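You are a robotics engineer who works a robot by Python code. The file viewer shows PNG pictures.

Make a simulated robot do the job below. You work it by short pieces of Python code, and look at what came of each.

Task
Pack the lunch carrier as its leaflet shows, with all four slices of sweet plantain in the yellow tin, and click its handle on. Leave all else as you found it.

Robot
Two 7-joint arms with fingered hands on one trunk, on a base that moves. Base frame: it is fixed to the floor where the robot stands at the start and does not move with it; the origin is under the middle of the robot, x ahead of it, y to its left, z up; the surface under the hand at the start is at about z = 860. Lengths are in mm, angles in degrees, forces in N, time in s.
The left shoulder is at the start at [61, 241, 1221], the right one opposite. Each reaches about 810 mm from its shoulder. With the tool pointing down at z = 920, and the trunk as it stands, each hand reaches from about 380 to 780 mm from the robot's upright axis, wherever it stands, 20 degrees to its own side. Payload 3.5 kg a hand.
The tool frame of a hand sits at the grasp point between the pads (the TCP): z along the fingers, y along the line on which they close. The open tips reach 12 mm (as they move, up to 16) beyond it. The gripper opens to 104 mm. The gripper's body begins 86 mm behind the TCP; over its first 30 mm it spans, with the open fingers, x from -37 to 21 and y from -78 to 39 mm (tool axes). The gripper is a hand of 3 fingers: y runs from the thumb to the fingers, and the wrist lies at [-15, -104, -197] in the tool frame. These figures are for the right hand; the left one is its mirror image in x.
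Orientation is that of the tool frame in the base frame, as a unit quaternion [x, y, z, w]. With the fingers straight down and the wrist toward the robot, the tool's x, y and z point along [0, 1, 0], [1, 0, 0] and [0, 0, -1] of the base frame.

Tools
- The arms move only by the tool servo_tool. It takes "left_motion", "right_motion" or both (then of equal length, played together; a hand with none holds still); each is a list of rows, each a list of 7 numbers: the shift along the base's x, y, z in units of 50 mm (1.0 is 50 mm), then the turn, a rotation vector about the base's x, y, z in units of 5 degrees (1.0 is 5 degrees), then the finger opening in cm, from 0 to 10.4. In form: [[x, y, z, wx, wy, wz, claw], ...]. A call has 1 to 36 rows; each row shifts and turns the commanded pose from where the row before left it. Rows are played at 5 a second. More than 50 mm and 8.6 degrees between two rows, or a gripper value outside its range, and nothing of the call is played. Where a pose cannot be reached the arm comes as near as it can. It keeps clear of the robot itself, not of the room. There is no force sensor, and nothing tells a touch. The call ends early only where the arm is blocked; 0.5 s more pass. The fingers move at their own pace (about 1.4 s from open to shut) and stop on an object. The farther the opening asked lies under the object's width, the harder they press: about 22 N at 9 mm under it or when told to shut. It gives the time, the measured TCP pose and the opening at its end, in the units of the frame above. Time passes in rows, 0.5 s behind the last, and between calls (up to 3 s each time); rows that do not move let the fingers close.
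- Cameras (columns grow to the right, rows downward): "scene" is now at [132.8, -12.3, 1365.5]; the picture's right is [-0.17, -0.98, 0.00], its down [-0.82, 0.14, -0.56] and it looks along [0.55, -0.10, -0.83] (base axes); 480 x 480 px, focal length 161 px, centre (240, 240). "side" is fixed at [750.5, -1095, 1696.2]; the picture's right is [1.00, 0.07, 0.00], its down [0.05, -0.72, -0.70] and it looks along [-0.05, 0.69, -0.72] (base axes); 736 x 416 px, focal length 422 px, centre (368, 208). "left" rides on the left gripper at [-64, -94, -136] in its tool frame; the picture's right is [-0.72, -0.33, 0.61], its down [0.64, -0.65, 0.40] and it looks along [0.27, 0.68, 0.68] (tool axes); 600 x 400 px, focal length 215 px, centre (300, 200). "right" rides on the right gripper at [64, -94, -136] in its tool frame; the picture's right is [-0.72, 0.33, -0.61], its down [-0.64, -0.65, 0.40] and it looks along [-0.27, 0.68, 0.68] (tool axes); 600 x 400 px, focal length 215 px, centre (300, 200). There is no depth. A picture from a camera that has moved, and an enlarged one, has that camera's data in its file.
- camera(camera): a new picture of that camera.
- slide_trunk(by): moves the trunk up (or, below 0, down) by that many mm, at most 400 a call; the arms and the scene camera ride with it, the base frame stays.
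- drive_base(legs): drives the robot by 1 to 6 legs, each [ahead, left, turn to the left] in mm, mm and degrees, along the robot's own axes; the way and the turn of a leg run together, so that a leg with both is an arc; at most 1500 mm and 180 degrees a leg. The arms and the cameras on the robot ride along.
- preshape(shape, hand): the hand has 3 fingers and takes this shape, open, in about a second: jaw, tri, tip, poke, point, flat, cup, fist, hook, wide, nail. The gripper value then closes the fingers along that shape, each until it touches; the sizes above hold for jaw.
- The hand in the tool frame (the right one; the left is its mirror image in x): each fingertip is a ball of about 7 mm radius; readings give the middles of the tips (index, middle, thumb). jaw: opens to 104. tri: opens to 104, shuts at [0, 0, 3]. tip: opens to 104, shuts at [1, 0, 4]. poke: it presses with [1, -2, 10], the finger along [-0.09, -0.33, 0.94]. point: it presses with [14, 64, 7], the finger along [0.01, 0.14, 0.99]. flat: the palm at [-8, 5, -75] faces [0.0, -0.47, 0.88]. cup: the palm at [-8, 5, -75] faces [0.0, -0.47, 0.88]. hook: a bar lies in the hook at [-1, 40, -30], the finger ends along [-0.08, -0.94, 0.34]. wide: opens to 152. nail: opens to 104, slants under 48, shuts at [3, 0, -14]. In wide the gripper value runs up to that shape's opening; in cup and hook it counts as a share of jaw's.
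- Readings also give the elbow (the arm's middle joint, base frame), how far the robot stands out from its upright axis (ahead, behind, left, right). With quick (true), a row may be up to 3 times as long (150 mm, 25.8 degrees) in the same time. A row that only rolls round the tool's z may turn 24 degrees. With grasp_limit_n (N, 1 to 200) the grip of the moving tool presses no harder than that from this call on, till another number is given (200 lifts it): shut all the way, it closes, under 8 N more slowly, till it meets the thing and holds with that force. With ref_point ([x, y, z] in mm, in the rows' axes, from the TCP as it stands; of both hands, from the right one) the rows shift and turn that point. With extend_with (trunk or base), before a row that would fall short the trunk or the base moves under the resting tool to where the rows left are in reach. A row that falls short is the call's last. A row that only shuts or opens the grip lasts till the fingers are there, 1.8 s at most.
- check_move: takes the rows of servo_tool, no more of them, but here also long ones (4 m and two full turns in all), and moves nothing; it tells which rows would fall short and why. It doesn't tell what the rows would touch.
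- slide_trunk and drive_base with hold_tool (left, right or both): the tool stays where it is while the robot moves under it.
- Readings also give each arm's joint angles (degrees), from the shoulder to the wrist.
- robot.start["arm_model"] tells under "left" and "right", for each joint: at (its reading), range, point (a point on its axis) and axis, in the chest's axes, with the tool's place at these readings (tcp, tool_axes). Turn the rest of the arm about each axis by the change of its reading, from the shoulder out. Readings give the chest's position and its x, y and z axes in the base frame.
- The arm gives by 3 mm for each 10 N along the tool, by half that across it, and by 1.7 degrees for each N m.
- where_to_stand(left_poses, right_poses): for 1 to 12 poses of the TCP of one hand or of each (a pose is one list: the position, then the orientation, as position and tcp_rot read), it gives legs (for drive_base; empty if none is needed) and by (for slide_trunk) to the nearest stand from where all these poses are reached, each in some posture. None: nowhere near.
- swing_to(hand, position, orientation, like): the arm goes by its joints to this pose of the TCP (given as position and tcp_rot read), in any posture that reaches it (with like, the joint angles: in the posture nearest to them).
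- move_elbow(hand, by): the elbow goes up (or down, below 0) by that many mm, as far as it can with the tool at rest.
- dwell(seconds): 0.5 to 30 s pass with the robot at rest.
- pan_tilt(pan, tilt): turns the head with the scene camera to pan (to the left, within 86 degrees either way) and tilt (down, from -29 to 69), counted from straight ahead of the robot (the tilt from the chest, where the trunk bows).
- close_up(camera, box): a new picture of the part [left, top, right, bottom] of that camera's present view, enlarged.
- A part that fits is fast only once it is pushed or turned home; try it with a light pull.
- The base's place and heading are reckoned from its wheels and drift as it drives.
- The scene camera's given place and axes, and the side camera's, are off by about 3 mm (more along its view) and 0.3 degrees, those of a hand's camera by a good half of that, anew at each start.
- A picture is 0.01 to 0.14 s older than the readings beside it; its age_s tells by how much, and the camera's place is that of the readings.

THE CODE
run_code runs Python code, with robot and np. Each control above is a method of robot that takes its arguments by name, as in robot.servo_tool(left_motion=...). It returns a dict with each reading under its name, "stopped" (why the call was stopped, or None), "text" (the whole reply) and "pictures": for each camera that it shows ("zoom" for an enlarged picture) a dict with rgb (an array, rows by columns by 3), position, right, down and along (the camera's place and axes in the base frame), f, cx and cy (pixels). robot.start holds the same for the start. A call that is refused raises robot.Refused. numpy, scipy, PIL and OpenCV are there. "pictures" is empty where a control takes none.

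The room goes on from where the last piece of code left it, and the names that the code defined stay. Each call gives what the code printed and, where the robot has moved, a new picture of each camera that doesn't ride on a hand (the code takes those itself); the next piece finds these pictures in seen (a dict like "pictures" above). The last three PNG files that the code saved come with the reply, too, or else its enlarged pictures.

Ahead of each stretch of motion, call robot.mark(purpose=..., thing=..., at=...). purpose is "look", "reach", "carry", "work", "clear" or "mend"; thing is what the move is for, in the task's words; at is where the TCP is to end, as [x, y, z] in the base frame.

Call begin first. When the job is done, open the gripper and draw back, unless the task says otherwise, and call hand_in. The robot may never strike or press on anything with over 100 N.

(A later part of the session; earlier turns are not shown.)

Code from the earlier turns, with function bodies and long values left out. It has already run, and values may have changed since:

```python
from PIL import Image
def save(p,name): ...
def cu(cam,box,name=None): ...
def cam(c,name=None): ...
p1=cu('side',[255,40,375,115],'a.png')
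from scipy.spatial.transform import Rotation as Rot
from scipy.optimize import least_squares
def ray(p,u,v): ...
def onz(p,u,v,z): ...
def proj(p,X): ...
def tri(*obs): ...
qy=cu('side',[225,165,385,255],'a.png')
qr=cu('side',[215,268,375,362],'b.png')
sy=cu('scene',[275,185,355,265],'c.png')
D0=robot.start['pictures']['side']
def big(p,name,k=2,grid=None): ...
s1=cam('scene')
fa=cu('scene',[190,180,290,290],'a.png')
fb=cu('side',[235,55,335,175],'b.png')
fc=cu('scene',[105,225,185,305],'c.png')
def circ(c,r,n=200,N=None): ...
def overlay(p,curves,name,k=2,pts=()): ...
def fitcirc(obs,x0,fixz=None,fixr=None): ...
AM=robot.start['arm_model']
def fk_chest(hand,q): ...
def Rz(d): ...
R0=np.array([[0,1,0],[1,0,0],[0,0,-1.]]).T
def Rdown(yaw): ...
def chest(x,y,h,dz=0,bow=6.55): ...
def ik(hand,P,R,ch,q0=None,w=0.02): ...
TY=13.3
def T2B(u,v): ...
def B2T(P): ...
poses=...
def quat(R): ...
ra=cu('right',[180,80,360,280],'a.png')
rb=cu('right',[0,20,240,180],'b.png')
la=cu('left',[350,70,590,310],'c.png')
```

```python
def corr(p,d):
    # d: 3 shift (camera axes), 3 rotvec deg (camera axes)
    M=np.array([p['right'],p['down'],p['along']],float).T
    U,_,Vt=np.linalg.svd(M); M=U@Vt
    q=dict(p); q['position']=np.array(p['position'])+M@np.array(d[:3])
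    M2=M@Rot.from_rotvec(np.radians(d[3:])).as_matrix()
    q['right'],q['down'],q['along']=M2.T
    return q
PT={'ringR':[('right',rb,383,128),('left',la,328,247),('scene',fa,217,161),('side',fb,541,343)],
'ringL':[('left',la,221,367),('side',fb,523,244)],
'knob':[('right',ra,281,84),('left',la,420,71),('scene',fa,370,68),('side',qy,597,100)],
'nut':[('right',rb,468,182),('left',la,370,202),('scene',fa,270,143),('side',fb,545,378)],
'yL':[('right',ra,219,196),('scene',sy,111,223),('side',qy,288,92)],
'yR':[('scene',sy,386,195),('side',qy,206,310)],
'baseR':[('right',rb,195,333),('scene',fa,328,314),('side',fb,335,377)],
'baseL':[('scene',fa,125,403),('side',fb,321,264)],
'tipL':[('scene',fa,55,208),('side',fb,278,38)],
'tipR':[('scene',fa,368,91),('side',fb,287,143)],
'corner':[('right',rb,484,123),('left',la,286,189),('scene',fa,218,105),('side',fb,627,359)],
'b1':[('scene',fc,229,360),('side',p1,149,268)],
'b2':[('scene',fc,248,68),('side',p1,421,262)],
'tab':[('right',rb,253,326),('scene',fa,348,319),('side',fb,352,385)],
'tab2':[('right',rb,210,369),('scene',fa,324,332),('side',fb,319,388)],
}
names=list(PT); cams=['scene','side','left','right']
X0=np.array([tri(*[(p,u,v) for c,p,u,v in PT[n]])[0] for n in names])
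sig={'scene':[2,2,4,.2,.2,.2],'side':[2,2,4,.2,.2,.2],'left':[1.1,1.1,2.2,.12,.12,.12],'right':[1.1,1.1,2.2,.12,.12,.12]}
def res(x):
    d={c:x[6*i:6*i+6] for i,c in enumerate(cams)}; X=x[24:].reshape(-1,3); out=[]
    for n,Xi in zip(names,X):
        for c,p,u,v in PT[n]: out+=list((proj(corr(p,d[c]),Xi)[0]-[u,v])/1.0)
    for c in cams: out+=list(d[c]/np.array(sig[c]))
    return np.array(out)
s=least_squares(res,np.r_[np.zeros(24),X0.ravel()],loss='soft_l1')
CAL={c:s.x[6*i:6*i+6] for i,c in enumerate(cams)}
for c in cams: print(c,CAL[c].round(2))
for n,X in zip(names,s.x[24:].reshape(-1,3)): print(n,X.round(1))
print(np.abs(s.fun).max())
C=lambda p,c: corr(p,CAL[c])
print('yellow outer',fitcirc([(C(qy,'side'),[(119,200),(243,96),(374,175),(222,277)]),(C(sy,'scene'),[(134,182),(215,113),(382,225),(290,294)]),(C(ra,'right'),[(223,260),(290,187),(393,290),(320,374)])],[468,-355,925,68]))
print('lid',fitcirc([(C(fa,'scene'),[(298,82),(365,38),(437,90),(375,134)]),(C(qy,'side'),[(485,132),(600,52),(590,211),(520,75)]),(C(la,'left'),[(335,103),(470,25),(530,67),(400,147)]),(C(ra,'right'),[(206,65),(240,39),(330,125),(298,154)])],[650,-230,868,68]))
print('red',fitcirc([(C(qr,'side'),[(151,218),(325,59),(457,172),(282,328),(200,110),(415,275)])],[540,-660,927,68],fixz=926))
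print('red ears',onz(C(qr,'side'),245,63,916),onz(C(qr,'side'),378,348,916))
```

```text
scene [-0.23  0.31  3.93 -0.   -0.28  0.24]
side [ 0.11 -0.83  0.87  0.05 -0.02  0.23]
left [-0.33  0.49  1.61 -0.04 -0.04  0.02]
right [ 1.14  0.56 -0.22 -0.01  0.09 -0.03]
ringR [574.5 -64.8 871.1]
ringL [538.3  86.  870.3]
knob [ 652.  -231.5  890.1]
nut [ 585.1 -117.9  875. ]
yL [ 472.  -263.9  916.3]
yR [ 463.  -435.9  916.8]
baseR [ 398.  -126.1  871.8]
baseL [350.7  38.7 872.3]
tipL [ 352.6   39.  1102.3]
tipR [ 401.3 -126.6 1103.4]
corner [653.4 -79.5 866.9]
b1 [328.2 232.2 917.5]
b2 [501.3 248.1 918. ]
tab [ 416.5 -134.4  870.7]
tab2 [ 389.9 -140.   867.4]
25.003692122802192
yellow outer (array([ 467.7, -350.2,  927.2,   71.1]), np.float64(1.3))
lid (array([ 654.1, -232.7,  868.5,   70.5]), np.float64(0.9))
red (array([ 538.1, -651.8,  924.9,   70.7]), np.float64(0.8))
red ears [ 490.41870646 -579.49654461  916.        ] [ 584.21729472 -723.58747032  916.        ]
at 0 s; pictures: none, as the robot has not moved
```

```python
ST=dict(robot.start)
def upd(r):
    for k,v in r.items():
        if k not in('pictures',): ST[k]=v
    if r.get('stopped'): print('STOPPED',r['stopped'])
    return r
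def pose(h): return np.array(ST[h+'_position'],float), Rot.from_quat(ST[h+'_tcp_rot']).as_matrix()
def show(h):
    P,R=pose(h); y=R[:,1]
    print(h,P.round(1),'yaw',round(np.degrees(np.arctan2(y[1],y[0])),1),'z',R[:,2].round(3),'grip',ST[h+'_grip_width'],'q',ST[h+'_joint angles'],'elbow',ST[h+'_elbow'],'t',ST['t'])
robot.mark(purpose='reach',thing='red tin',at=[538,-652,912])
upd(robot.slide_trunk(by=80))
r=upd(robot.drive_base(legs=[[-25,-155,14]]))
r=upd(robot.preshape(shape='wide',hand='right'))
print(r['text'])
pr=cam('right','a.png')
p=cu('side',[150,90,370,260],'b.png')
```

```text
t: 4.3
left_position: [490.7, 16.0, 1191.7]
left_tcp_rot: [0.614, 0.789, 0.0, -0.001]
left_grip_width: 103.6
left_shape: jaw
left_fingertips: [[-5.5, 57.8, 2.8], [12.0, 59.1, 3.8], [-0.1, -58.6, 1.3]]
left_joint angles: [70.6, 4.6, -42.3, 96.7, 25.4, -115.0, 48.2]
left_elbow: [254.1, 165.6, 1203.7]
right_position: [438.2, -388.6, 1110.0]
right_tcp_rot: [0.613, 0.79, -0.001, -0.001]
right_grip_width: 150.9
right_shape: wide
right_fingertips: [[5.8, 80.9, -14.2], [-11.4, 82.1, -12.3], [-0.8, -82.6, -13.8]]
right_joint angles: [7.5, 66.0, 8.9, 140.2, 57.3, -89.6, 41.4]
right_elbow: [199.9, -633.9, 1186.4]
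trunk travel left (down, up): [-397.0, 357.0]
robot x, y, heading: [-5.3, -152.3, 14.5]
stands out: [600.0, 240.0, 309.0, 595.0]
chest position: [15.2, -149.6, 1302.4]
chest axes: [[0.9668, 0.2475, -0.063], [-0.248, 0.9688, 0.0], [0.061, 0.0157, 0.998]]
head pan, tilt: [-10.0, 56.1]
at 4 s; pictures: scene, side, a.png, b.png
```

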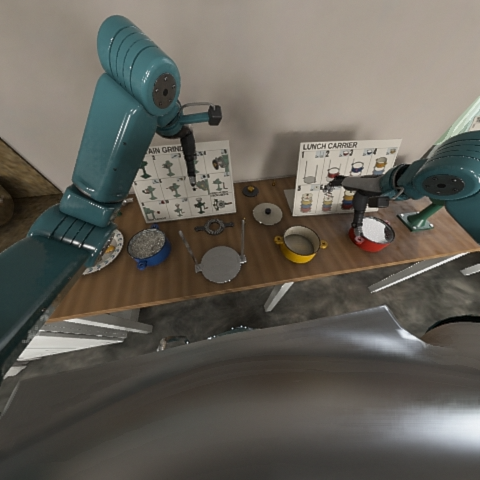

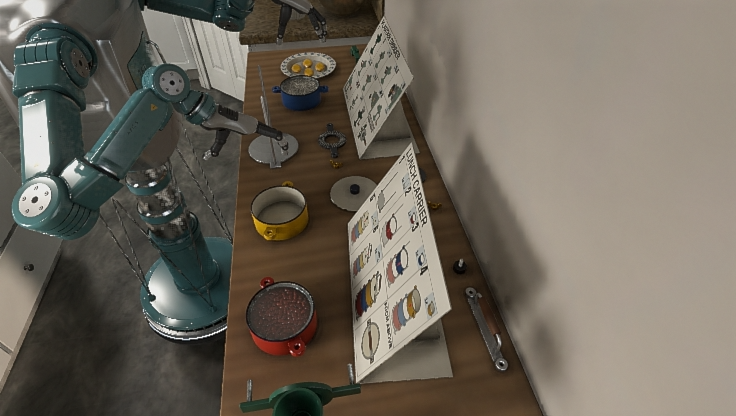

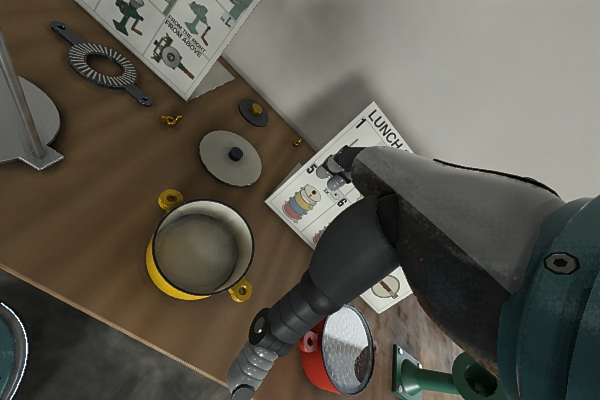

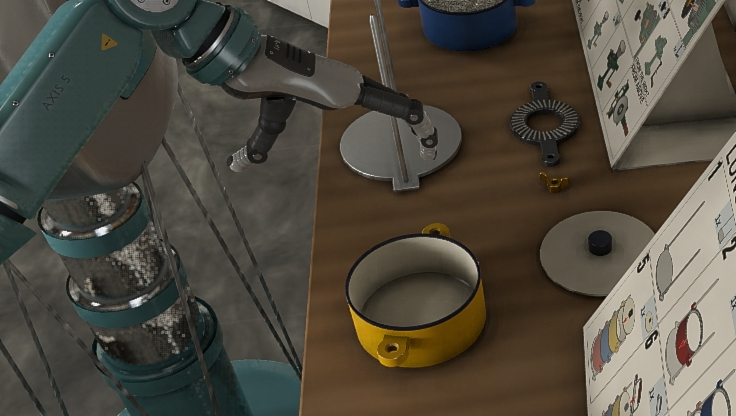

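```python
pz=cu('side',[190,100,300,170],'a.png')
ps=cu('scene',[310,160,410,260],'b.png')
def intool(p,u,v,h,x=0):
    P,R=pose(h); o,d=ray(p,u,v); o=R.T@(o-P); d=R.T@d
    return (o+d*(x-o[0])/d[0]).round(1)
P,R=pose('right')
tips=[P+R@np.array(t) for t in ST['right_fingertips']]
overlay(C(pz,'side'),[],'a.png',2,tips)
```

```text
at 4 s; pictures: b.png, a.png
```

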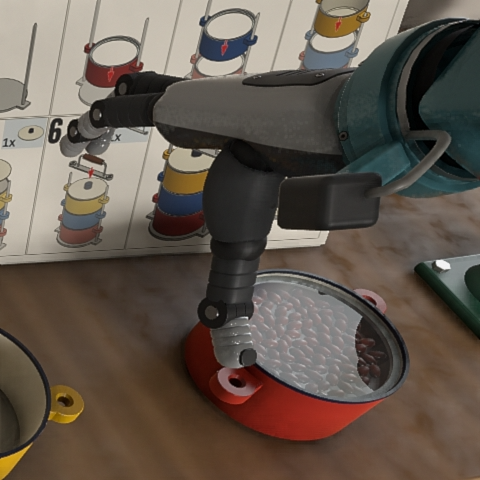

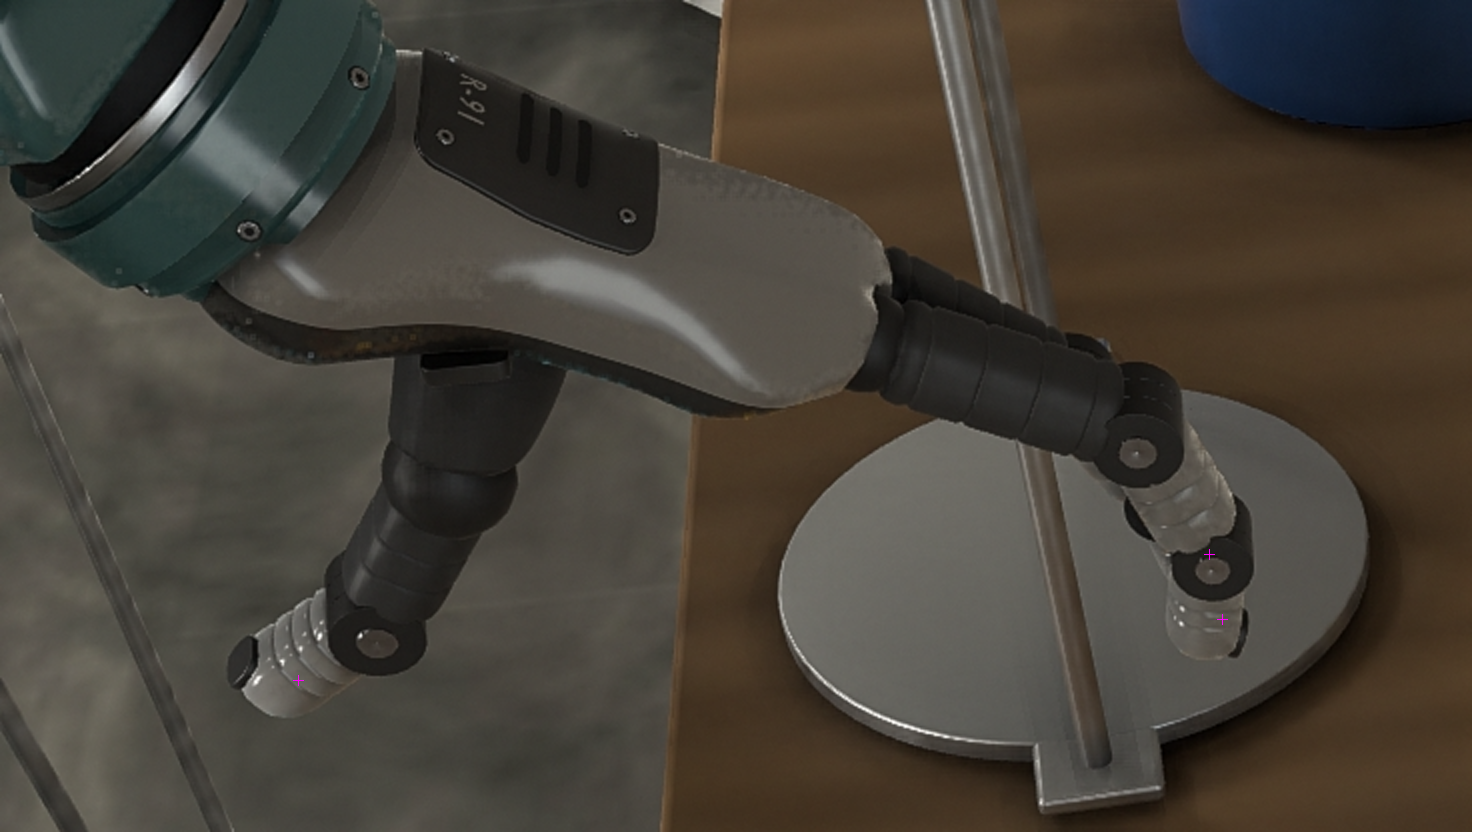

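```python
q=C(pz,'side')
print('thumb tip',intool(q,285/2,680/2,'right',-0.8),'joint',intool(q,377/2,641/2,'right',-9),'prox',intool(q,450/2,490/2,'right',-1))
print('finger tip',intool(q,1205/2,620/2,'right',-11.4),'dip',intool(q,1211/2,570/2,'right',-19),'pip',intool(q,1135/2,453/2,'right',-20),'mcp',intool(q,870/2,340/2,'right',-11))
q=C(ps,'scene')
print('red ears scene',onz(q,236,381,916.5),onz(q,366,299,916.5))
print('red rim scene',fitcirc([(q,[(410,365),(340,404),(290,391),(300,272),(370,306),(262,270)])],[540,-650,927,71],fixz=927))
pr2=cu('right',[270,290,420,400],'a.png')
pr3=cu('right',[130,180,280,320],'b.png')
```

```text
thumb tip [ -0.8 -84.7 -14.1] joint [ -9.  -64.9 -26.6] prox [ -1.  -46.7 -51.3]
finger tip [-11.4  79.1 -12.4] dip [-19.   82.2 -29.2] pip [-20.   72.8 -57. ] mcp [-11.   31.4 -80. ]
red ears scene [ 493.43840102 -574.24213164  916.5       ] [ 590.83438999 -716.49767067  916.5       ]
red rim scene (array([ 539.5, -643.4,  917.7,   71.4]), np.float64(1.3))
at 4 s; pictures: a.png, b.png
```

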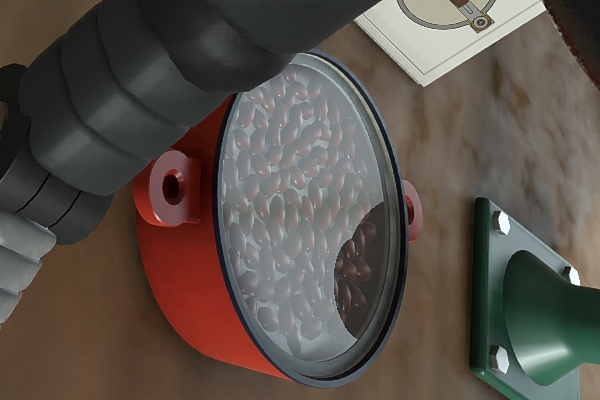

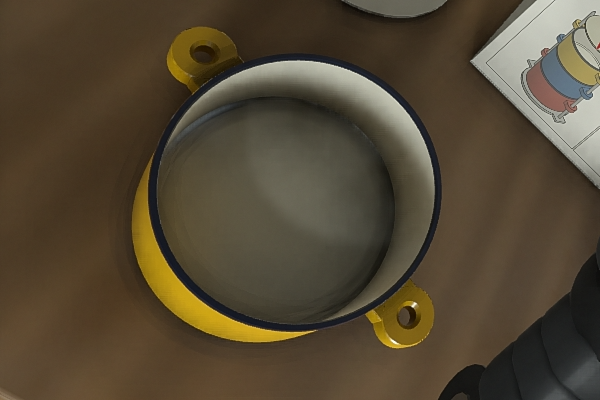

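```python
g1=cu('side',[200,330,420,416],'a.png')
g2=cu('right',[360,280,540,400],'b.png')
g3=cu('scene',[380,140,480,260],'c.png')
qr3=C(pr3,'right')
print('yellow ears',onz(qr3,203,53,916.5),onz(qr3,408,317,916.5))
print('yellow rim',fitcirc([(qr3,[(148,195),(300,54),(442,190),(295,332),(195,92),(400,291)])],[468,-350,927,71],fixz=927))
qr2=C(pr2,'right')
print('red ear',onz(qr2,173,186,916.5), 'ear top/bottom edge',onz(qr2,149,195,916.5))
print('grinder plate',onz(qr2,478,198,872),onz(qr2,472,368,872))
```

```text
yellow ears [ 469.5346743  -260.55586854  916.5       ] [ 461.39283506 -433.92966006  916.5       ]
yellow rim (array([ 466.6, -347.6,  927. ,   71.1]), np.float64(0.3))
red ear [ 491.17074156 -577.95763358  916.5       ] ear top/bottom edge [ 479.95492897 -568.78874851  916.5       ]
grinder plate [ 676.19108462 -835.5409661   872.        ] [ 583.64404824 -857.5389816   872.        ]
at 4 s; pictures: a.png, b.png, c.png
```

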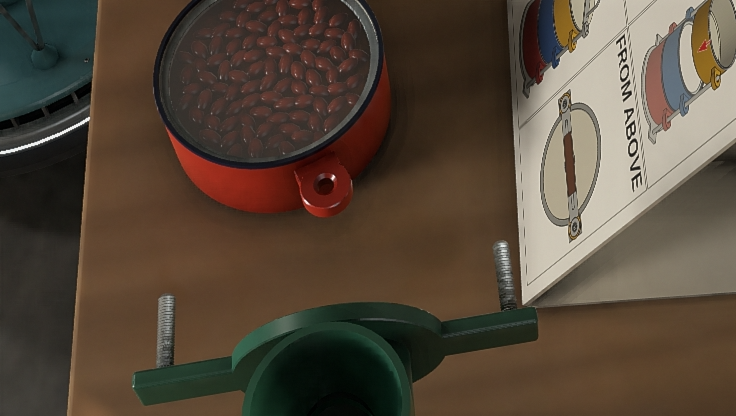

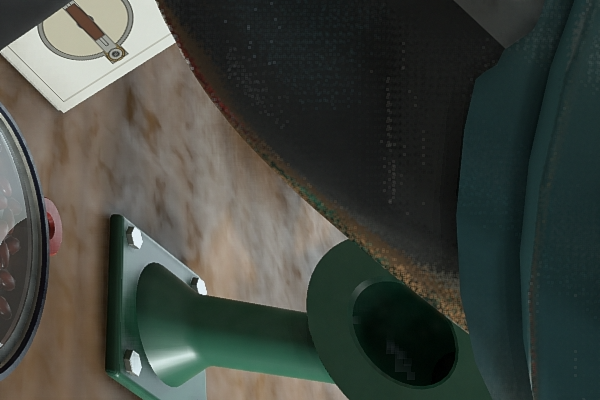

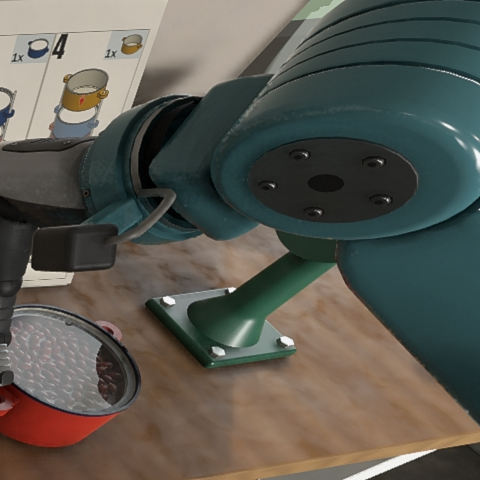

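```python
print('hole',tri((C(g2,'right'),403,332),(C(s1,'scene'),436,148.5)))
X,_=tri((C(g2,'right'),403,332),(C(s1,'scene'),436,148.5))
for uv in [(167,296),(502,243),(135,385),(538,322),(166,368)]: print(uv,onz(C(g1,'side'),*uv,X[2]).round(),B2T(onz(C(g1,'side'),*uv,X[2])).round())
im=Image.fromarray(np.asarray(s1['rgb']).astype(np.uint8)).crop((380,100,480,200)).resize((800,800),Image.BICUBIC); im.save('a.png')
print('plate',[onz(C(g3,'scene'),*uv,872).round() for uv in [(146,299),(208,362),(296,348)]])
```

```text
hole (array([ 682.6, -944.6, 1009.4]), [3.0, 3.0])
(167, 296) [ 538. -830. 1009.] [ 333. -932. 1009.]
(502, 243) [ 698. -793. 1009.] [ 497. -932. 1009.]
(135, 385) [ 534. -872. 1009.] [ 319. -971. 1009.]
(538, 322) [ 719. -830. 1009.] [ 509. -974. 1009.]
(166, 368) [ 546. -863. 1009.] [ 333. -966. 1009.]
plate [array([ 683., -833.,  872.]), array([ 591., -858.,  872.]), array([ 619., -965.,  872.])]
at 4 s; pictures: a.png
```

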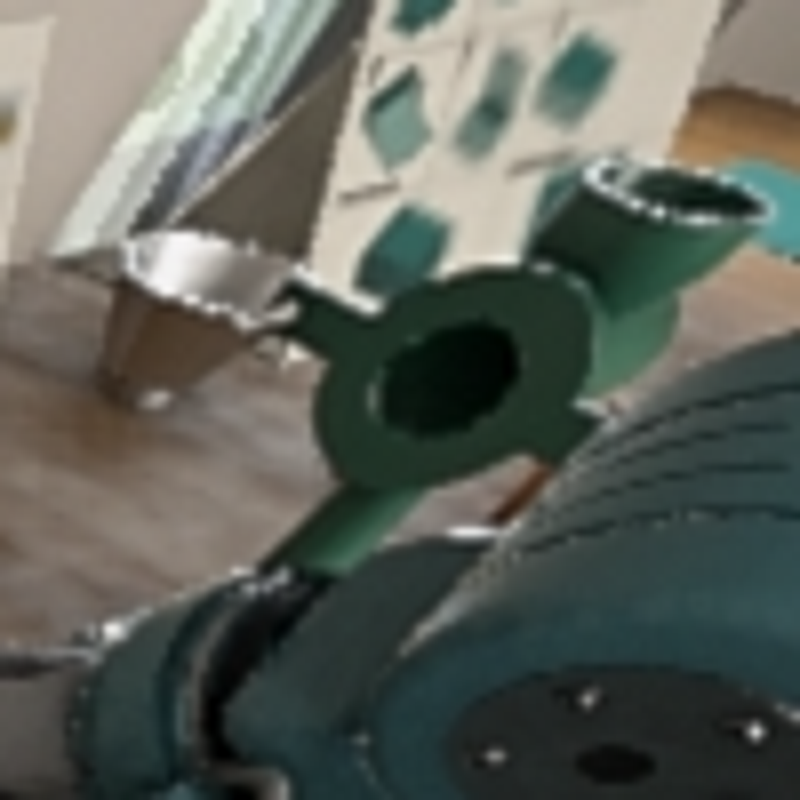

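```python
o,d=ray(qr2,134,197); t=(np.array([480,-568.8])-o[:2])@d[:2]/(d[:2]@d[:2]); print('ear bottom',o+t*d)
def nvec(yaw): a=np.radians(yaw); return np.array([np.cos(a),np.sin(a),0]),np.array([-np.sin(a),np.cos(a),0])
def earpose(h,c,yaw,phi,r=83):
    n,e=nvec(yaw); s=1 if h=='left' else -1
    R=Rot.from_rotvec(n*np.radians(-s*phi)).as_matrix()@Rdown(yaw)
    P=np.array(c,float)+s*r*e-3.5*R[:,2]
    return P,R
P,R=earpose('right',[0,0,0],0,32); print(P,R[:,2])
P,R=earpose('left',[0,0,0],0,32); print(P,R[:,2])
def test(stand,items):
    u,v,h,dz=stand; x,y=T2B(u,v); ch=chest(x,y,h,dz,bow=3.6); print('stand',stand,(round(x),round(y)))
    for nm,c,yaw,pl_,pr_ in items:
        for hand,phi in(('left',pl_),('right',pr_)):
            if phi is None: continue
            P,R=earpose(hand,c,yaw,phi)
            q,e,pts,m=ik(hand,P,R,ch,q0=[30,40,-30,110,30,-80,30])
            print('  ',nm,hand[0],q.round(),round(e,1),round(m),'elbow',B2T(pts[3]).round(),'wrist',B2T(pts[5]).round())
test((-100,-640,20,80),[('red',[540,-648,911],33.5,32,0),('up',[500,-600,1130],20,32,32)])
test((-90,0,13.3,80),[('hi',[376,-43,1120],16.4,32,32),('lo',[376,-43,920],16.4,32,32),('blue0',[415,240,911],-85,15,None),('blue1',[*T2B(345,225),911],13,32,32)])
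test((-90,-300,13.3,80),[('hi',[376,-43,1120],16.4,32,32),('lo',[376,-43,1045],16.4,32,32),('yel',[467,-348,911],-3,8,32)])
```

```text
ear bottom [ 478.95998072 -569.49368303  905.59400929]
[  0.         -84.85471742   2.96816834] [ 0.          0.52991926 -0.8480481 ]
[ 0.         84.85471742  2.96816834] [ 0.         -0.52991926 -0.8480481 ]
stand (-100, -640, 20, 80) (50, -646)
   red l [ 30.   9. -67. 101.  -7. -71.  97.] 0.0 32 elbow [  75. -358. 1037.] wrist [ 209. -601. 1073.]
   red r [ 24.  49. -38. 111.  32. -61.  31.] 0.0 33 elbow [  108. -1074.  1110.] wrist [ 312. -883. 1112.]
   up l [ 67.  26. -65. 127.  39. -85.  97.] 0.0 17 elbow [ 175. -255. 1188.] wrist [ 221. -510. 1292.]
   up r [ 28.  53. -13. 133.  63. -78.  59.] 0.0 11 elbow [  118. -1096.  1144.] wrist [ 268. -912. 1292.]
stand (-90, 0, 13.3, 80) (-88, -21)
   hi l [ 71.  23. -72. 124.  36. -85. 105.] 0.0 20 elbow [ 239.  335. 1199.] wrist [ 241.   68. 1282.]
   hi r [ 26.  54. -11. 128.  67. -75.  50.] 0.0 16 elbow [  67. -480. 1143.] wrist [ 263. -336. 1282.]
   lo l [ 32.  20. -64. 108.   6. -63.  86.] 0.0 36 elbow [ 120.  318. 1050.] wrist [ 241.   68. 1082.]
   lo r [  8.  48. -22. 111.  54. -45.  34.] 0.0 33 elbow [  11. -458. 1094.] wrist [ 263. -336. 1082.]
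   blue0 l [ 74.   3. -64.  11.  98. -82. -92.] 79.9 9 elbow [ 260.  231. 1213.] wrist [ 527.  223. 1130.]
   blue1 l [ -4.  57. -11. 104.  74. -37.  17.] 0.0 40 elbow [ -25.  491. 1131.] wrist [ 242.  428. 1073.]
   blue1 r [ 39.   5. -73.  93.   3. -62.  92.] 0.0 28 elbow [ 151. -242. 1059.] wrist [ 239.   23. 1073.]
stand (-90, -300, 13.3, 80) (-19, -313)
   hi l [ 15.  66.  -3. 130.  70. -65.  55.] 0.0 14 elbow [  23.  215. 1186.] wrist [ 241.   68. 1282.]
   hi r [ 74.  18. -75. 116.  39. -78. 100.] 0.0 28 elbow [ 252. -607. 1212.] wrist [ 263. -336. 1282.]
   lo l [  4.  58.  -3. 126.  61. -60.  47.] 0.0 18 elbow [1.000e+00 1.940e+02 1.139e+03] wrist [ 241.   68. 1207.]
   lo r [ 60.  18. -74. 113.  27. -73.  95.] 0.0 31 elbow [ 222. -606. 1146.] wrist [ 263. -336. 1207.]
   yel l [ 55.  10. -79.  88.  23. -67.  66.] 0.0 33 elbow [ 210.  -35. 1118.] wrist [ 310. -296. 1108.]
   yel r [ -4.  43. -17. 119.  26. -48.  63.] 0.0 25 elbow [ -31. -740. 1074.] wrist [ 217. -611. 1073.]
at 4 s; pictures: none, as the robot has not moved
```

```python
test((-40,-740,14.5,80),[('red',[540,-648,911],33.5,32,0),('red',[540,-648,911],33.5,20,0),('up',[*T2B(375,-800),1130],16,32,32)])
test((-40,0,14.5,80),[('hi',[376,-43,1120],16.4,32,32),('lo',[376,-43,920],16.4,32,32),('blue0',[415,240,911],-85,-10,None),('blue0',[415,240,911],-85,0,None),('blue1',[*T2B(360,225),911],13,0,32)])
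test((-40,-300,14.5,80),[('hi',[376,-43,1120],16.4,32,32),('lo',[376,-43,1045],16.4,32,32),('yel',[467,-348,911],-3,8,32)])
```

```text
stand (-40, -740, 14.5, 80) (131, -729)
   red l [  2.  23. -43. 126. -11. -68.  82.] 0.0 18 elbow [  26. -397. 1016.] wrist [ 209. -601. 1073.]
   red r [ 30.  32. -53. 116.  17. -75.  41.] 0.0 28 elbow [  162. -1115.  1068.] wrist [ 312. -883. 1112.]
   red l [  8.  18. -47. 124. -14. -84.  75.] 0.0 20 elbow [  55. -427. 1010.] wrist [ 221. -635. 1095.]
   red r [ 30.  32. -53. 116.  17. -75.  41.] 0.0 28 elbow [  162. -1115.  1068.] wrist [ 312. -883. 1112.]
   up l [ 67.  35. -65. 137.  40. -85. 101.] 0.0 7 elbow [ 251. -340. 1196.] wrist [ 261. -603. 1292.]
   up r [ 31.  48. -18. 139.  57. -83.  65.] 0.0 5 elbow [  151. -1194.  1129.] wrist [  280. -1007.  1292.]
stand (-40, 0, 14.5, 80) (-39, -9)
   hi l [ 74.  22. -78. 133.  35. -89. 114.] 0.0 11 elbow [ 289.  335. 1213.] wrist [ 241.   68. 1282.]
   hi r [ 10.  55.   5. 139.  68. -77.  53.] 0.0 5 elbow [  78. -486. 1135.] wrist [ 263. -336. 1282.]
   lo l [ 24.  19. -64. 115.  -0. -67.  85.] 0.0 29 elbow [ 129.  320. 1032.] wrist [ 241.   68. 1082.]
   lo r [ -1.  61. -27. 121.  45. -34.  51.] 0.0 23 elbow [  43. -498. 1145.] wrist [ 263. -336. 1082.]
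   blue0 l [ 62.  17. -59.  47.  91. -68. -89.] 0.0 40 elbow [ 273.  313. 1160.] wrist [ 536.  232. 1111.]
   blue0 l [  72.    2.  -62.   11.   98.  -78. -101.] 4.1 9 elbow [ 302.  234. 1204.] wrist [ 566.  227. 1113.]
   blue1 l [  8.  62. -33. 125.  23. -61.  53.] 0.0 19 elbow [  44.  502. 1150.] wrist [ 256.  324. 1112.]
   blue1 r [ 33.   7. -72. 100.  -3. -67.  92.] 0.0 30 elbow [ 180. -245. 1041.] wrist [ 254.   23. 1073.]
stand (-40, -300, 14.5, 80) (30, -301)
   hi l [  1.  62.  12. 139.  70. -70.  54.] 0.0 5 elbow [  32.  211. 1164.] wrist [ 241.   68. 1282.]
   hi r [ 76.  19. -78. 126.  36. -84. 110.] 0.0 18 elbow [ 309. -604. 1217.] wrist [ 263. -336. 1282.]
   lo l [ -7.  50.  10. 135.  60. -67.  43.] 0.0 9 elbow [   2.  175. 1109.] wrist [ 241.   68. 1207.]
   lo r [ 58.  19. -77. 123.  22. -81. 102.] 0.0 21 elbow [ 270. -607. 1136.] wrist [ 263. -336. 1207.]
   yel l [ 51.  11. -80.  98.  18. -73.  70.] 0.0 34 elbow [ 241.  -25. 1102.] wrist [ 310. -296. 1108.]
   yel r [-17.  49. -13. 128.  18. -44.  72.] 0.0 16 elbow [ -15. -764. 1102.] wrist [ 217. -611. 1073.]
at 4 s; pictures: none, as the robot has not moved
```

```python
from scipy.spatial.transform import Slerp
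def plan(paths,vmax=40,wmax=7,blend=0.35,start=None,minrows=1,hold=0):
    """paths: hand -> list of (P,R,grip_mm); equal waypoint counts. returns rows per hand"""
    W={h:[(start[h] if start else (*pose(h),GR[h]))]+list(w) for h,w in paths.items()}
    n=len(next(iter(W.values())))-1
    seg=np.array([max(max(np.linalg.norm(np.array(w[i+1][0])-w[i][0])/vmax,np.degrees(Rot.from_matrix(w[i+1][1]@w[i][1].T).magnitude())/wmax) for w in W.values()) for i in range(n)])+1e-3
    cum=np.r_[0,np.cumsum(seg)]; L=cum[-1]
    def lin(w,s):
        s=min(max(s,0),L); i=min(np.searchsorted(cum,s,side='right')-1,n-1); a=(s-cum[i])/seg[i]
        P=(1-a)*np.array(w[i][0],float)+a*np.array(w[i+1][0],float)
        R=Rot.from_rotvec(a*Rot.from_matrix(w[i+1][1]@w[i][1].T).as_rotvec()).as_matrix()@w[i][1]
        return P,R,(1-a)*w[i][2]+a*w[i+1][2]
    def at(w,s):
        for i in range(1,n):
            b=blend*min(seg[i-1],seg[i])
            if abs(s-cum[i])<b:
                t=(s-cum[i]+b)/(2*b); A=lin(w,cum[i]-b);B=lin(w,cum[i]);Cc=lin(w,cum[i]+b)
                P=(1-t)**2*A[0]+2*t*(1-t)*B[0]+t*t*Cc[0]
                return P,lin(w,s)[1],lin(w,s)[2]
        return lin(w,s)
    N=max(minrows,int(np.ceil(L+ (1.6 if L>1.2 else 0.8 if L>0.3 else 0))))
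    sp=np.ones(N)
    if N>=4: sp[0]=sp[-1]=0.4; sp[1]=sp[-2]=0.8
    elif N==3: sp[0]=sp[-1]=0.6
    ss=np.cumsum(sp)/sp.sum()*L
    out={}
    for h,w in W.items():
        rows=[];prev=w[0]
        for s in ss:
            cur=at(w,s)
            rows.append([*((cur[0]-prev[0])/50),*(np.degrees(Rot.from_matrix(cur[1]@prev[1].T).as_rotvec())/5),float(np.clip(cur[2],0,104))/10]); prev=cur
        rows+= [[0,0,0,0,0,0,rows[-1][6]]]*hold
        out[h+'_motion']=[[float(a) for a in r_] for r_ in rows]
    return out
GR={'left':104,'right':104}
def go(paths,extra={},**k):
    rows=plan(paths,**k)
    r=upd(robot.servo_tool(**rows,**extra))
    for h,w in paths.items():
        GR[h]=w[-1][2]; P,R=pose(h)
        print('  err',h,(P-w[-1][0]).round(1),round(np.degrees(Rot.from_matrix(R@w[-1][1].T).magnitude()),1),end=' | '); show(h)
    return r
def chk(paths,**k):
    print(robot.check_move(**plan(paths,**k))['text'])
robot.mark(purpose='reach',thing='red tin',at=[588,-720,914])
r=upd(robot.preshape(shape='tip',hand='right'))
r=upd(robot.preshape(shape='tip',hand='left'))
print(r['text'])
pz=cu('side',[190,100,300,170],'a.png')
pr=cam('right','b.png')
```

```text
t: 6.2
left_position: [490.7, 16.0, 1191.7]
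left_tcp_rot: [0.613, 0.79, 0.0, -0.001]
left_grip_width: 97.8
left_shape: tip
left_fingertips: [[0.0, 57.5, 2.3], [8.9, -4.4, -45.0], [-0.1, -58.6, 1.3]]
left_joint angles: [70.6, 4.6, -42.3, 96.7, 25.4, -115.0, 48.2]
left_elbow: [254.1, 165.6, 1203.7]
right_position: [438.2, -388.7, 1110.0]
right_tcp_rot: [0.613, 0.79, -0.001, -0.001]
right_grip_width: 100.0
right_shape: tip
right_fingertips: [[0.3, 54.1, 3.7], [-8.9, -3.7, -46.5], [0.0, -59.7, 1.9]]
right_joint angles: [7.5, 66.0, 8.9, 140.2, 57.3, -89.6, 41.4]
right_elbow: [199.9, -633.9, 1186.4]
trunk travel left (down, up): [-397.0, 357.0]
robot x, y, heading: [-5.4, -152.3, 14.5]
stands out: [591.0, 240.0, 309.0, 595.0]
chest position: [15.2, -149.6, 1302.4]
chest axes: [[0.9668, 0.2475, -0.063], [-0.248, 0.9688, 0.0], [0.061, 0.0156, 0.998]]
head pan, tilt: [-10.0, 56.1]
at 6 s; pictures: scene, side, a.png, b.png
```

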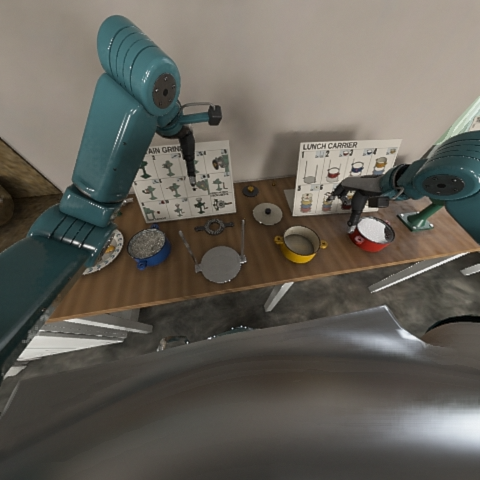

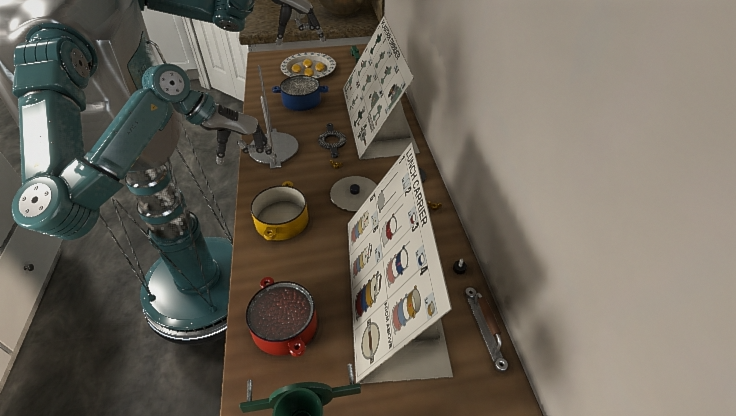

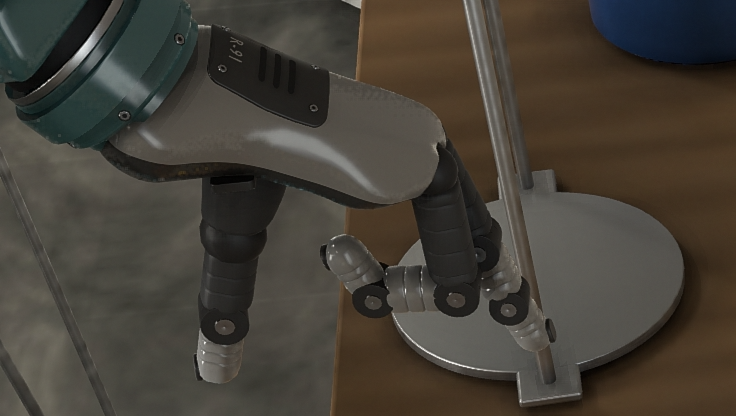

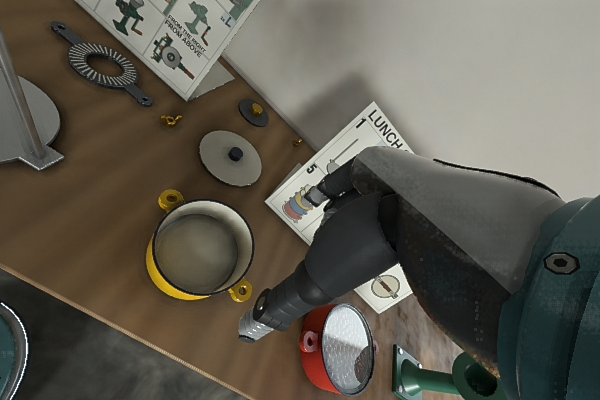

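```python
GR['left']=GR['right']=100
dB=np.r_[T2B(-30,-593),0]
cr=np.array([540,-648,1165.])-dB
paths={'left':[(*earpose('left',cr,33.5,32),56)],'right':[(*earpose('right',cr,33.5,0),56)]}
chk(paths)
```

```text
every row is in reach
left fingertips at the last pose, as now bent (base frame): [[435.0, 39.0, 1166.0], [366.0, 34.0, 1203.0], [337.0, -26.0, 1166.0]]
right fingertips at the last pose, as now bent (base frame): [[524.0, -102.0, 1164.0], [481.0, -142.0, 1214.0], [429.0, -165.0, 1165.0]]
at 9 s; pictures: scene, side
```

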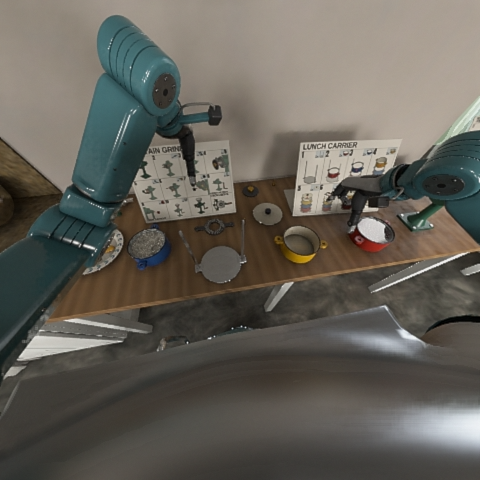

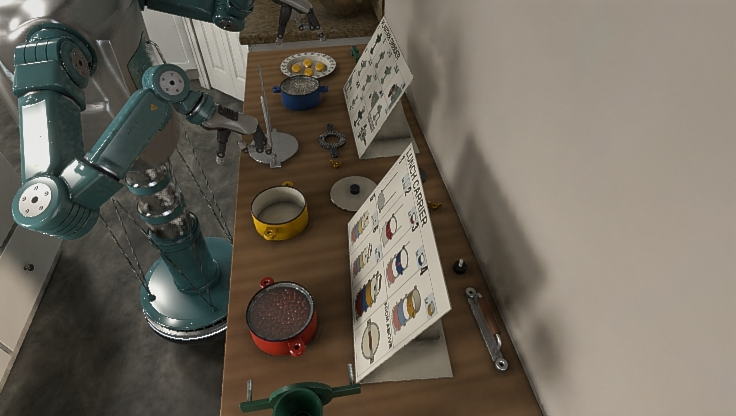

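```python
r=go(paths)
pl=cam('left','a.png'); pr=cam('right','b.png')
print(ST['stands out'],ST['chest position'])
```

```text
err left [-1.2  0.7  0.2] 0.2 | left [ 384.7    7.5 1168.2] yaw 33.3 z [ 0.291 -0.445 -0.847] grip 51.3 q [55.9, 25.2, -45.2, 137.8, 32.0, -110.6, 98.4] elbow [175.7, 255.5, 1146.9] t 12.8
  err right [-0.4  1.4  0.2] 0.2 | right [ 478.2 -131.8 1168.7] yaw 33.7 z [-0.002  0.001 -1.   ] grip 55.5 q [68.5, 27.4, -46.5, 115.8, 49.6, -102.5, 43.8] elbow [375.2, -427.5, 1202.6] t 12.8
[527.0, 240.0, 422.0, 433.0] [15.3, -148.4, 1302.5]
at 13 s; pictures: scene, side, a.png, b.png
```

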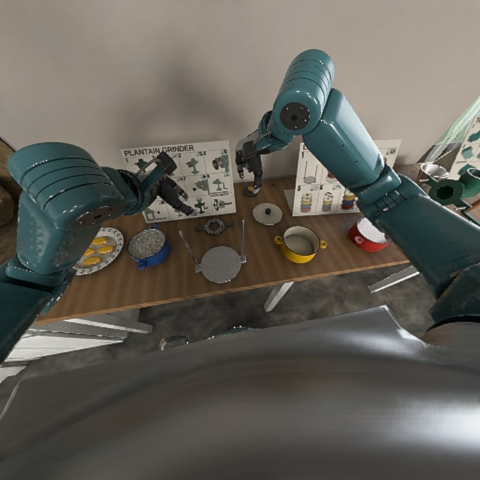

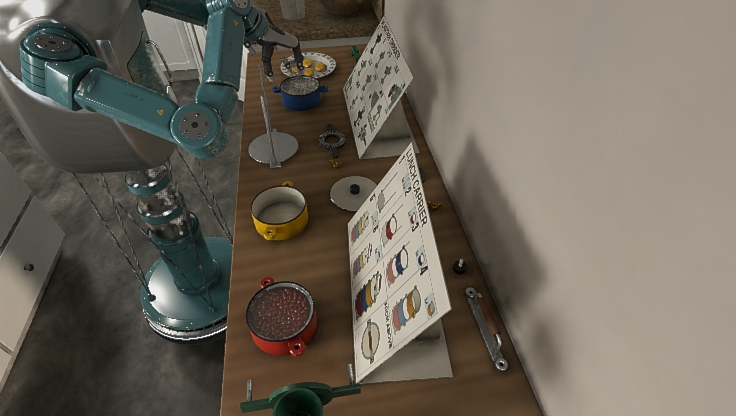

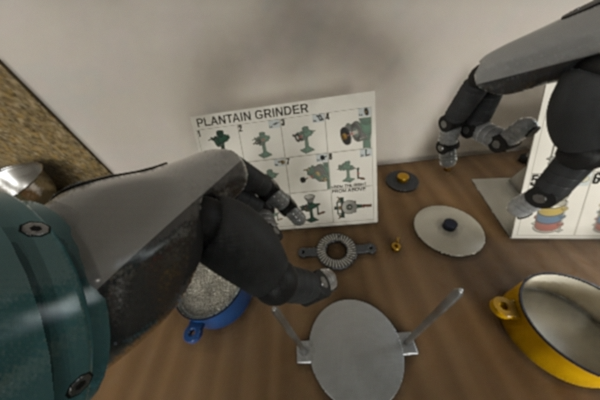

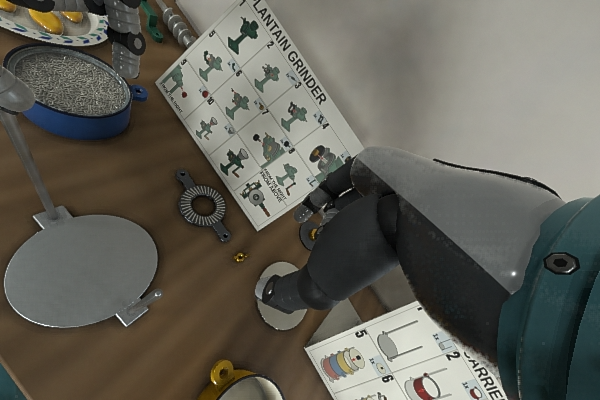

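```python
l1=cu('left',[260,270,480,400],'a.png')
r1=cu('right',[0,80,200,340],'b.png')
s2=cu('scene',[180,205,265,290],'c.png')
```

```text
at 13 s; pictures: a.png, b.png, c.png
```

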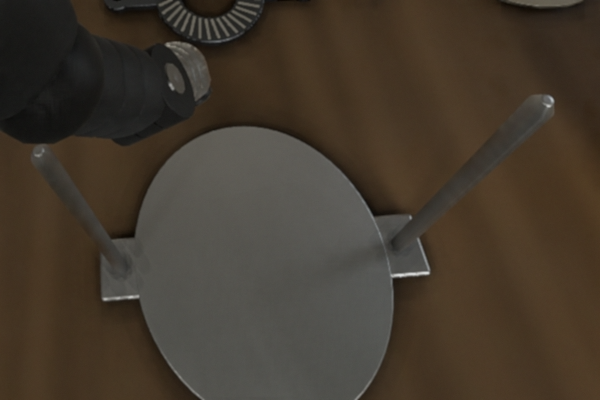

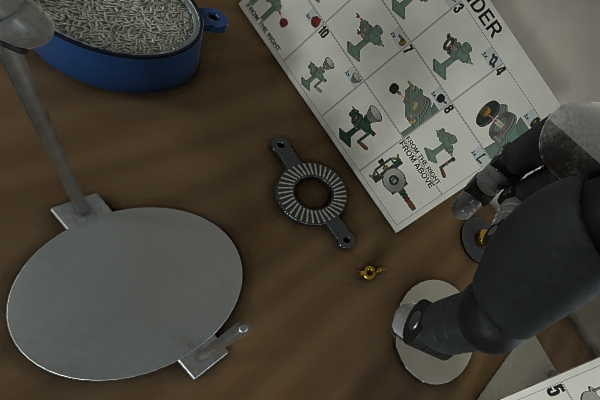

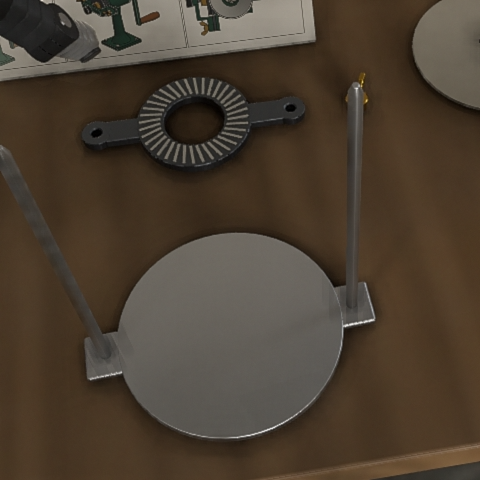

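```python
L1,R1,S2=C(l1,'left'),C(r1,'right'),C(s2,'scene')
print('tipR',tri((L1,548,101),(R1,244,328),(S2,356,85)), tri((l1,548,101),(r1,244,328),(s2,356,85)))
print('tipL',tri((L1,39,151),(S2,1,150)))
print('baseR',tri((L1,398,243),(R1,203,355),(S2,353,304)))
print('baseL',tri((L1,121,268),(R1,83,210),(S2,105,355)))
print('ringR',tri((R1,346,239),(S2,290,107)),'ringL',tri((R1,279,145),(S2,96,132)))
robot.mark(purpose='reach',thing='red tin',at=[588,-720,914])
h=ST['robot x, y, heading'][2]
d=Rz(-h)@dB
r=upd(robot.drive_base(legs=[[float(d[0]),float(d[1]),0]]))
print(ST['robot x, y, heading']); show('left'); show('right')
pl=cam('left','a.png'); pr=cam('right','b.png')
```

```text
tipR (array([ 397.5, -122.4, 1103.1]), [2.3, 2.6, 1.5]) (array([ 396.4, -122.9, 1105.8]), [2.5, 2.0, 2.5])
tipL (array([ 348.5,   41.6, 1102.2]), [0.4, 0.4])
baseR (array([ 397.2, -122.7,  873.5]), [2.4, 2.7, 0.4])
baseL (array([346.3,  40.9, 875.8]), [1.5, 1.4, 0.6])
ringR (array([563.3, -62.3, 883.4]), [1.1, 1.1]) ringL (array([525.8,  84.7, 884.4]), [2.0, 2.0])
[95.0, -731.5, 13.9]
left [ 489.7 -574.6 1167.2] yaw 32.6 z [ 0.286 -0.448 -0.847] grip 55.1 q [55.9, 25.1, -45.2, 137.8, 32.0, -110.7, 98.3] elbow [283.3, -327.4, 1147.1] t 16.5
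right [ 582.7 -715.2 1167.4] yaw 33.0 z [-0.003  0.004 -1.   ] grip 55.9 q [68.4, 27.4, -46.4, 115.8, 49.5, -102.4, 43.8] elbow [472.7, -1009.5, 1201.8] t 16.5
at 16 s; pictures: scene, side, a.png, b.png
```

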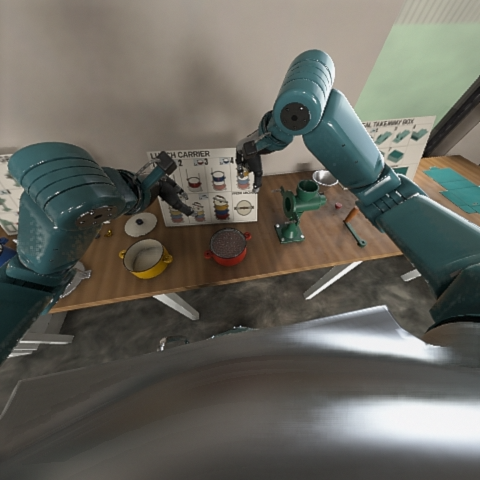

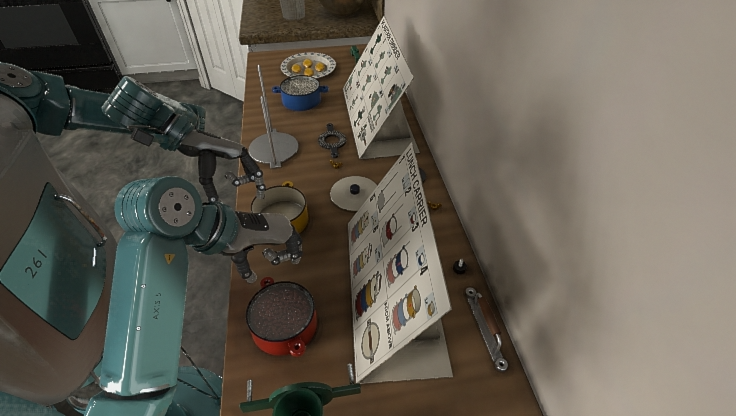

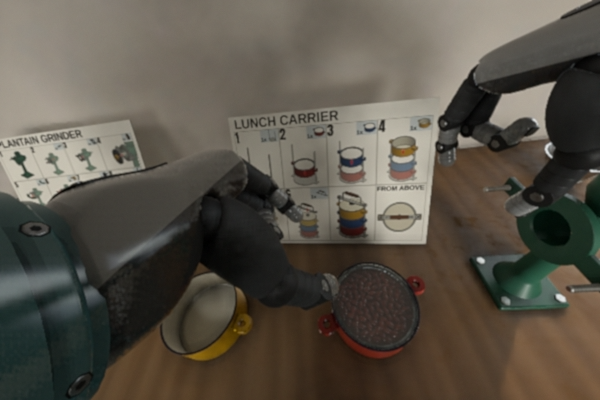

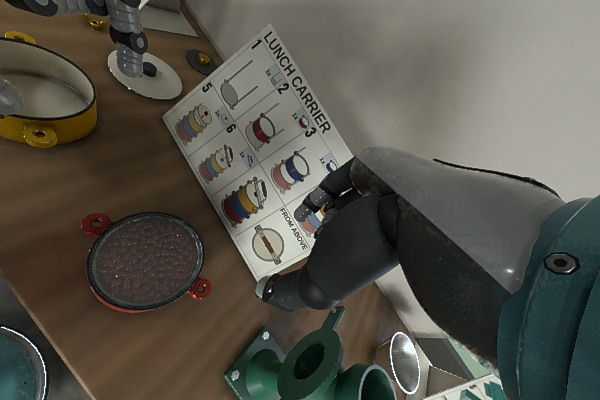

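```python
l1=cu('left',[300,250,450,370],'a.png')
r1=cu('right',[65,195,230,320],'b.png')
s2=cu('scene',[190,165,340,285],'c.png')
```

```text
at 16 s; pictures: a.png, b.png, c.png
```

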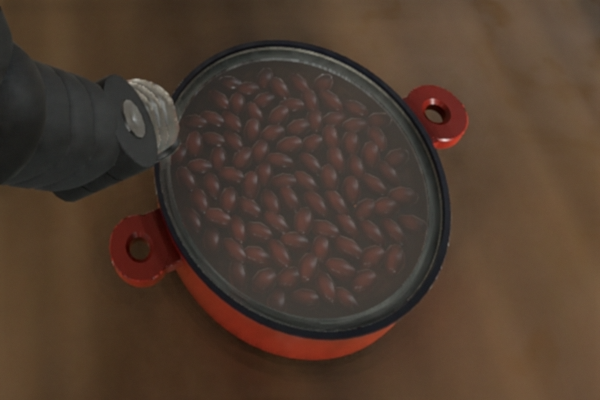

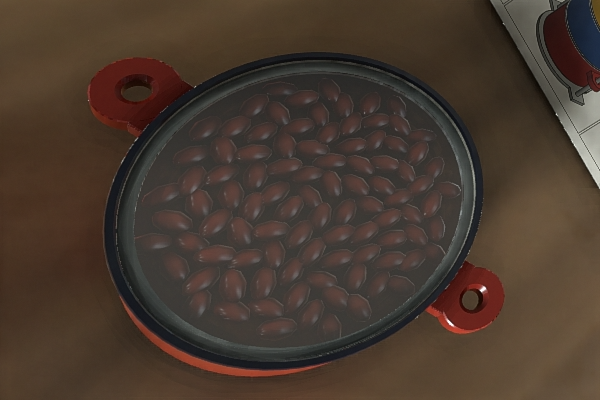

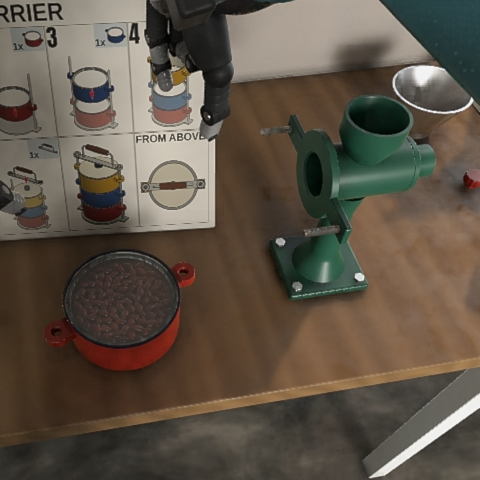

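```python
L1,R1,S2=C(l1,'left'),C(r1,'right'),C(s2,'scene')
for nm,obs in dict(L=[(L1,138,247),(R1,135,88),(S2,57,333)],R=[(L1,435,111),(R1,473,298),(S2,184,271)]).items():
    print(nm,tri(*obs),[onz(*o,916.5).round(1) for o in obs])
for nm,obs in dict(L=[(l1,138,247),(r1,135,88),(s2,57,333)],R=[(l1,435,111),(r1,473,298),(s2,184,271)]).items():
    print('raw',nm,tri(*obs),[onz(*o,916.5).round(1) for o in obs])
PL=C(pl,'left')
print('near stud',tri((S2,305,234),(PL,570,289)),tri((S2,305,234),(C(g1,'side'),167,296)))
print('far stud',tri((S2,262,132),(PL,485,189)),tri((S2,262,132),(C(g1,'side'),502,243)))
print('hopper',onz(S2,378,115,1130))
```

```text
L (array([ 489.4, -575.6,  918.7]), [2.1, 1.9, 0.6]) [array([ 491.5, -574. ,  916.5]), array([ 487.8, -575.8,  916.5]), array([ 490.6, -575.6,  916.5])]
R (array([ 583.9, -718.7,  920.2]), [2.6, 2.5, 1.8]) [array([ 586.1, -717.1,  916.5]), array([ 582.9, -720.3,  916.5]), array([ 588.5, -719.6,  916.5])]
raw L (array([ 488.3, -577.1,  921.3]), [2.8, 2.0, 2.5]) [array([ 491.5, -574.8,  916.5]), array([ 486.7, -574.7,  916.5]), array([ 490.3, -578.4,  916.5])]
raw R (array([ 582.2, -719.5,  923.6]), [3.1, 2.7, 3.9]) [array([ 586.5, -718.6,  916.5]), array([ 581.6, -718.9,  916.5]), array([ 589.4, -723.1,  916.5])]
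near stud (array([ 551.1, -838.8, 1041. ]), [0.5, 0.5]) (array([ 549.1, -840.6, 1042.3]), [2.3, 2.3])
far stud (array([ 705.5, -802.8, 1040.3]), [0.6, 0.6]) (array([ 701.5, -804.7, 1042.5]), [2.7, 2.7])
hopper [ 625.93106076 -893.93766025 1130.        ]
at 16 s; pictures: none, as the robot has not moved
```

```python
def back(PR,d): P,R=PR; return P-d*R[:,2],R
cR=np.array([537.9,-647.1,911.5]); yR=33.7
gl=earpose('left',cR,yR,32); gr=earpose('right',cR,yR,0)
paths={'left':[(*back(gl,42),56)],'right':[(*back(gr,38),56)]}
chk(paths)
r=go(paths)
l1=cu('left',[220,190,400,340],'a.png')
r1=cu('right',[200,180,380,330],'b.png')
s2=cu('side',[215,255,375,375],'c.png')
```

```text
every row is in reach
left fingertips at the last pose, as now bent (base frame): [[509.0, -540.0, 948.0], [458.0, -532.0, 986.0], [450.0, -579.0, 949.0]]
right fingertips at the last pose, as now bent (base frame): [[612.0, -696.0, 950.0], [585.0, -725.0, 1001.0], [553.0, -735.0, 951.0]]
  err left [-0.4  0.6  0.9] 0.3 | left [ 478.1 -557.4  951. ] yaw 33.5 z [ 0.29 -0.44 -0.85] grip 55.1 q [29.1, 38.6, -62.0, 126.4, 2.0, -73.1, 103.4] elbow [155.3, -295.8, 1082.4] t 18.4
  err right [-0.2  1.6  1.3] 0.2 | right [ 583.8 -714.6  954.3] yaw 33.6 z [-0.003 -0.001 -1.   ] grip 55.9 q [44.0, 31.6, -57.6, 108.7, 27.3, -74.2, 41.4] elbow [407.2, -1047.9, 1105.7] t 18.4
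at 19 s; pictures: scene, side, a.png, b.png, c.png
```

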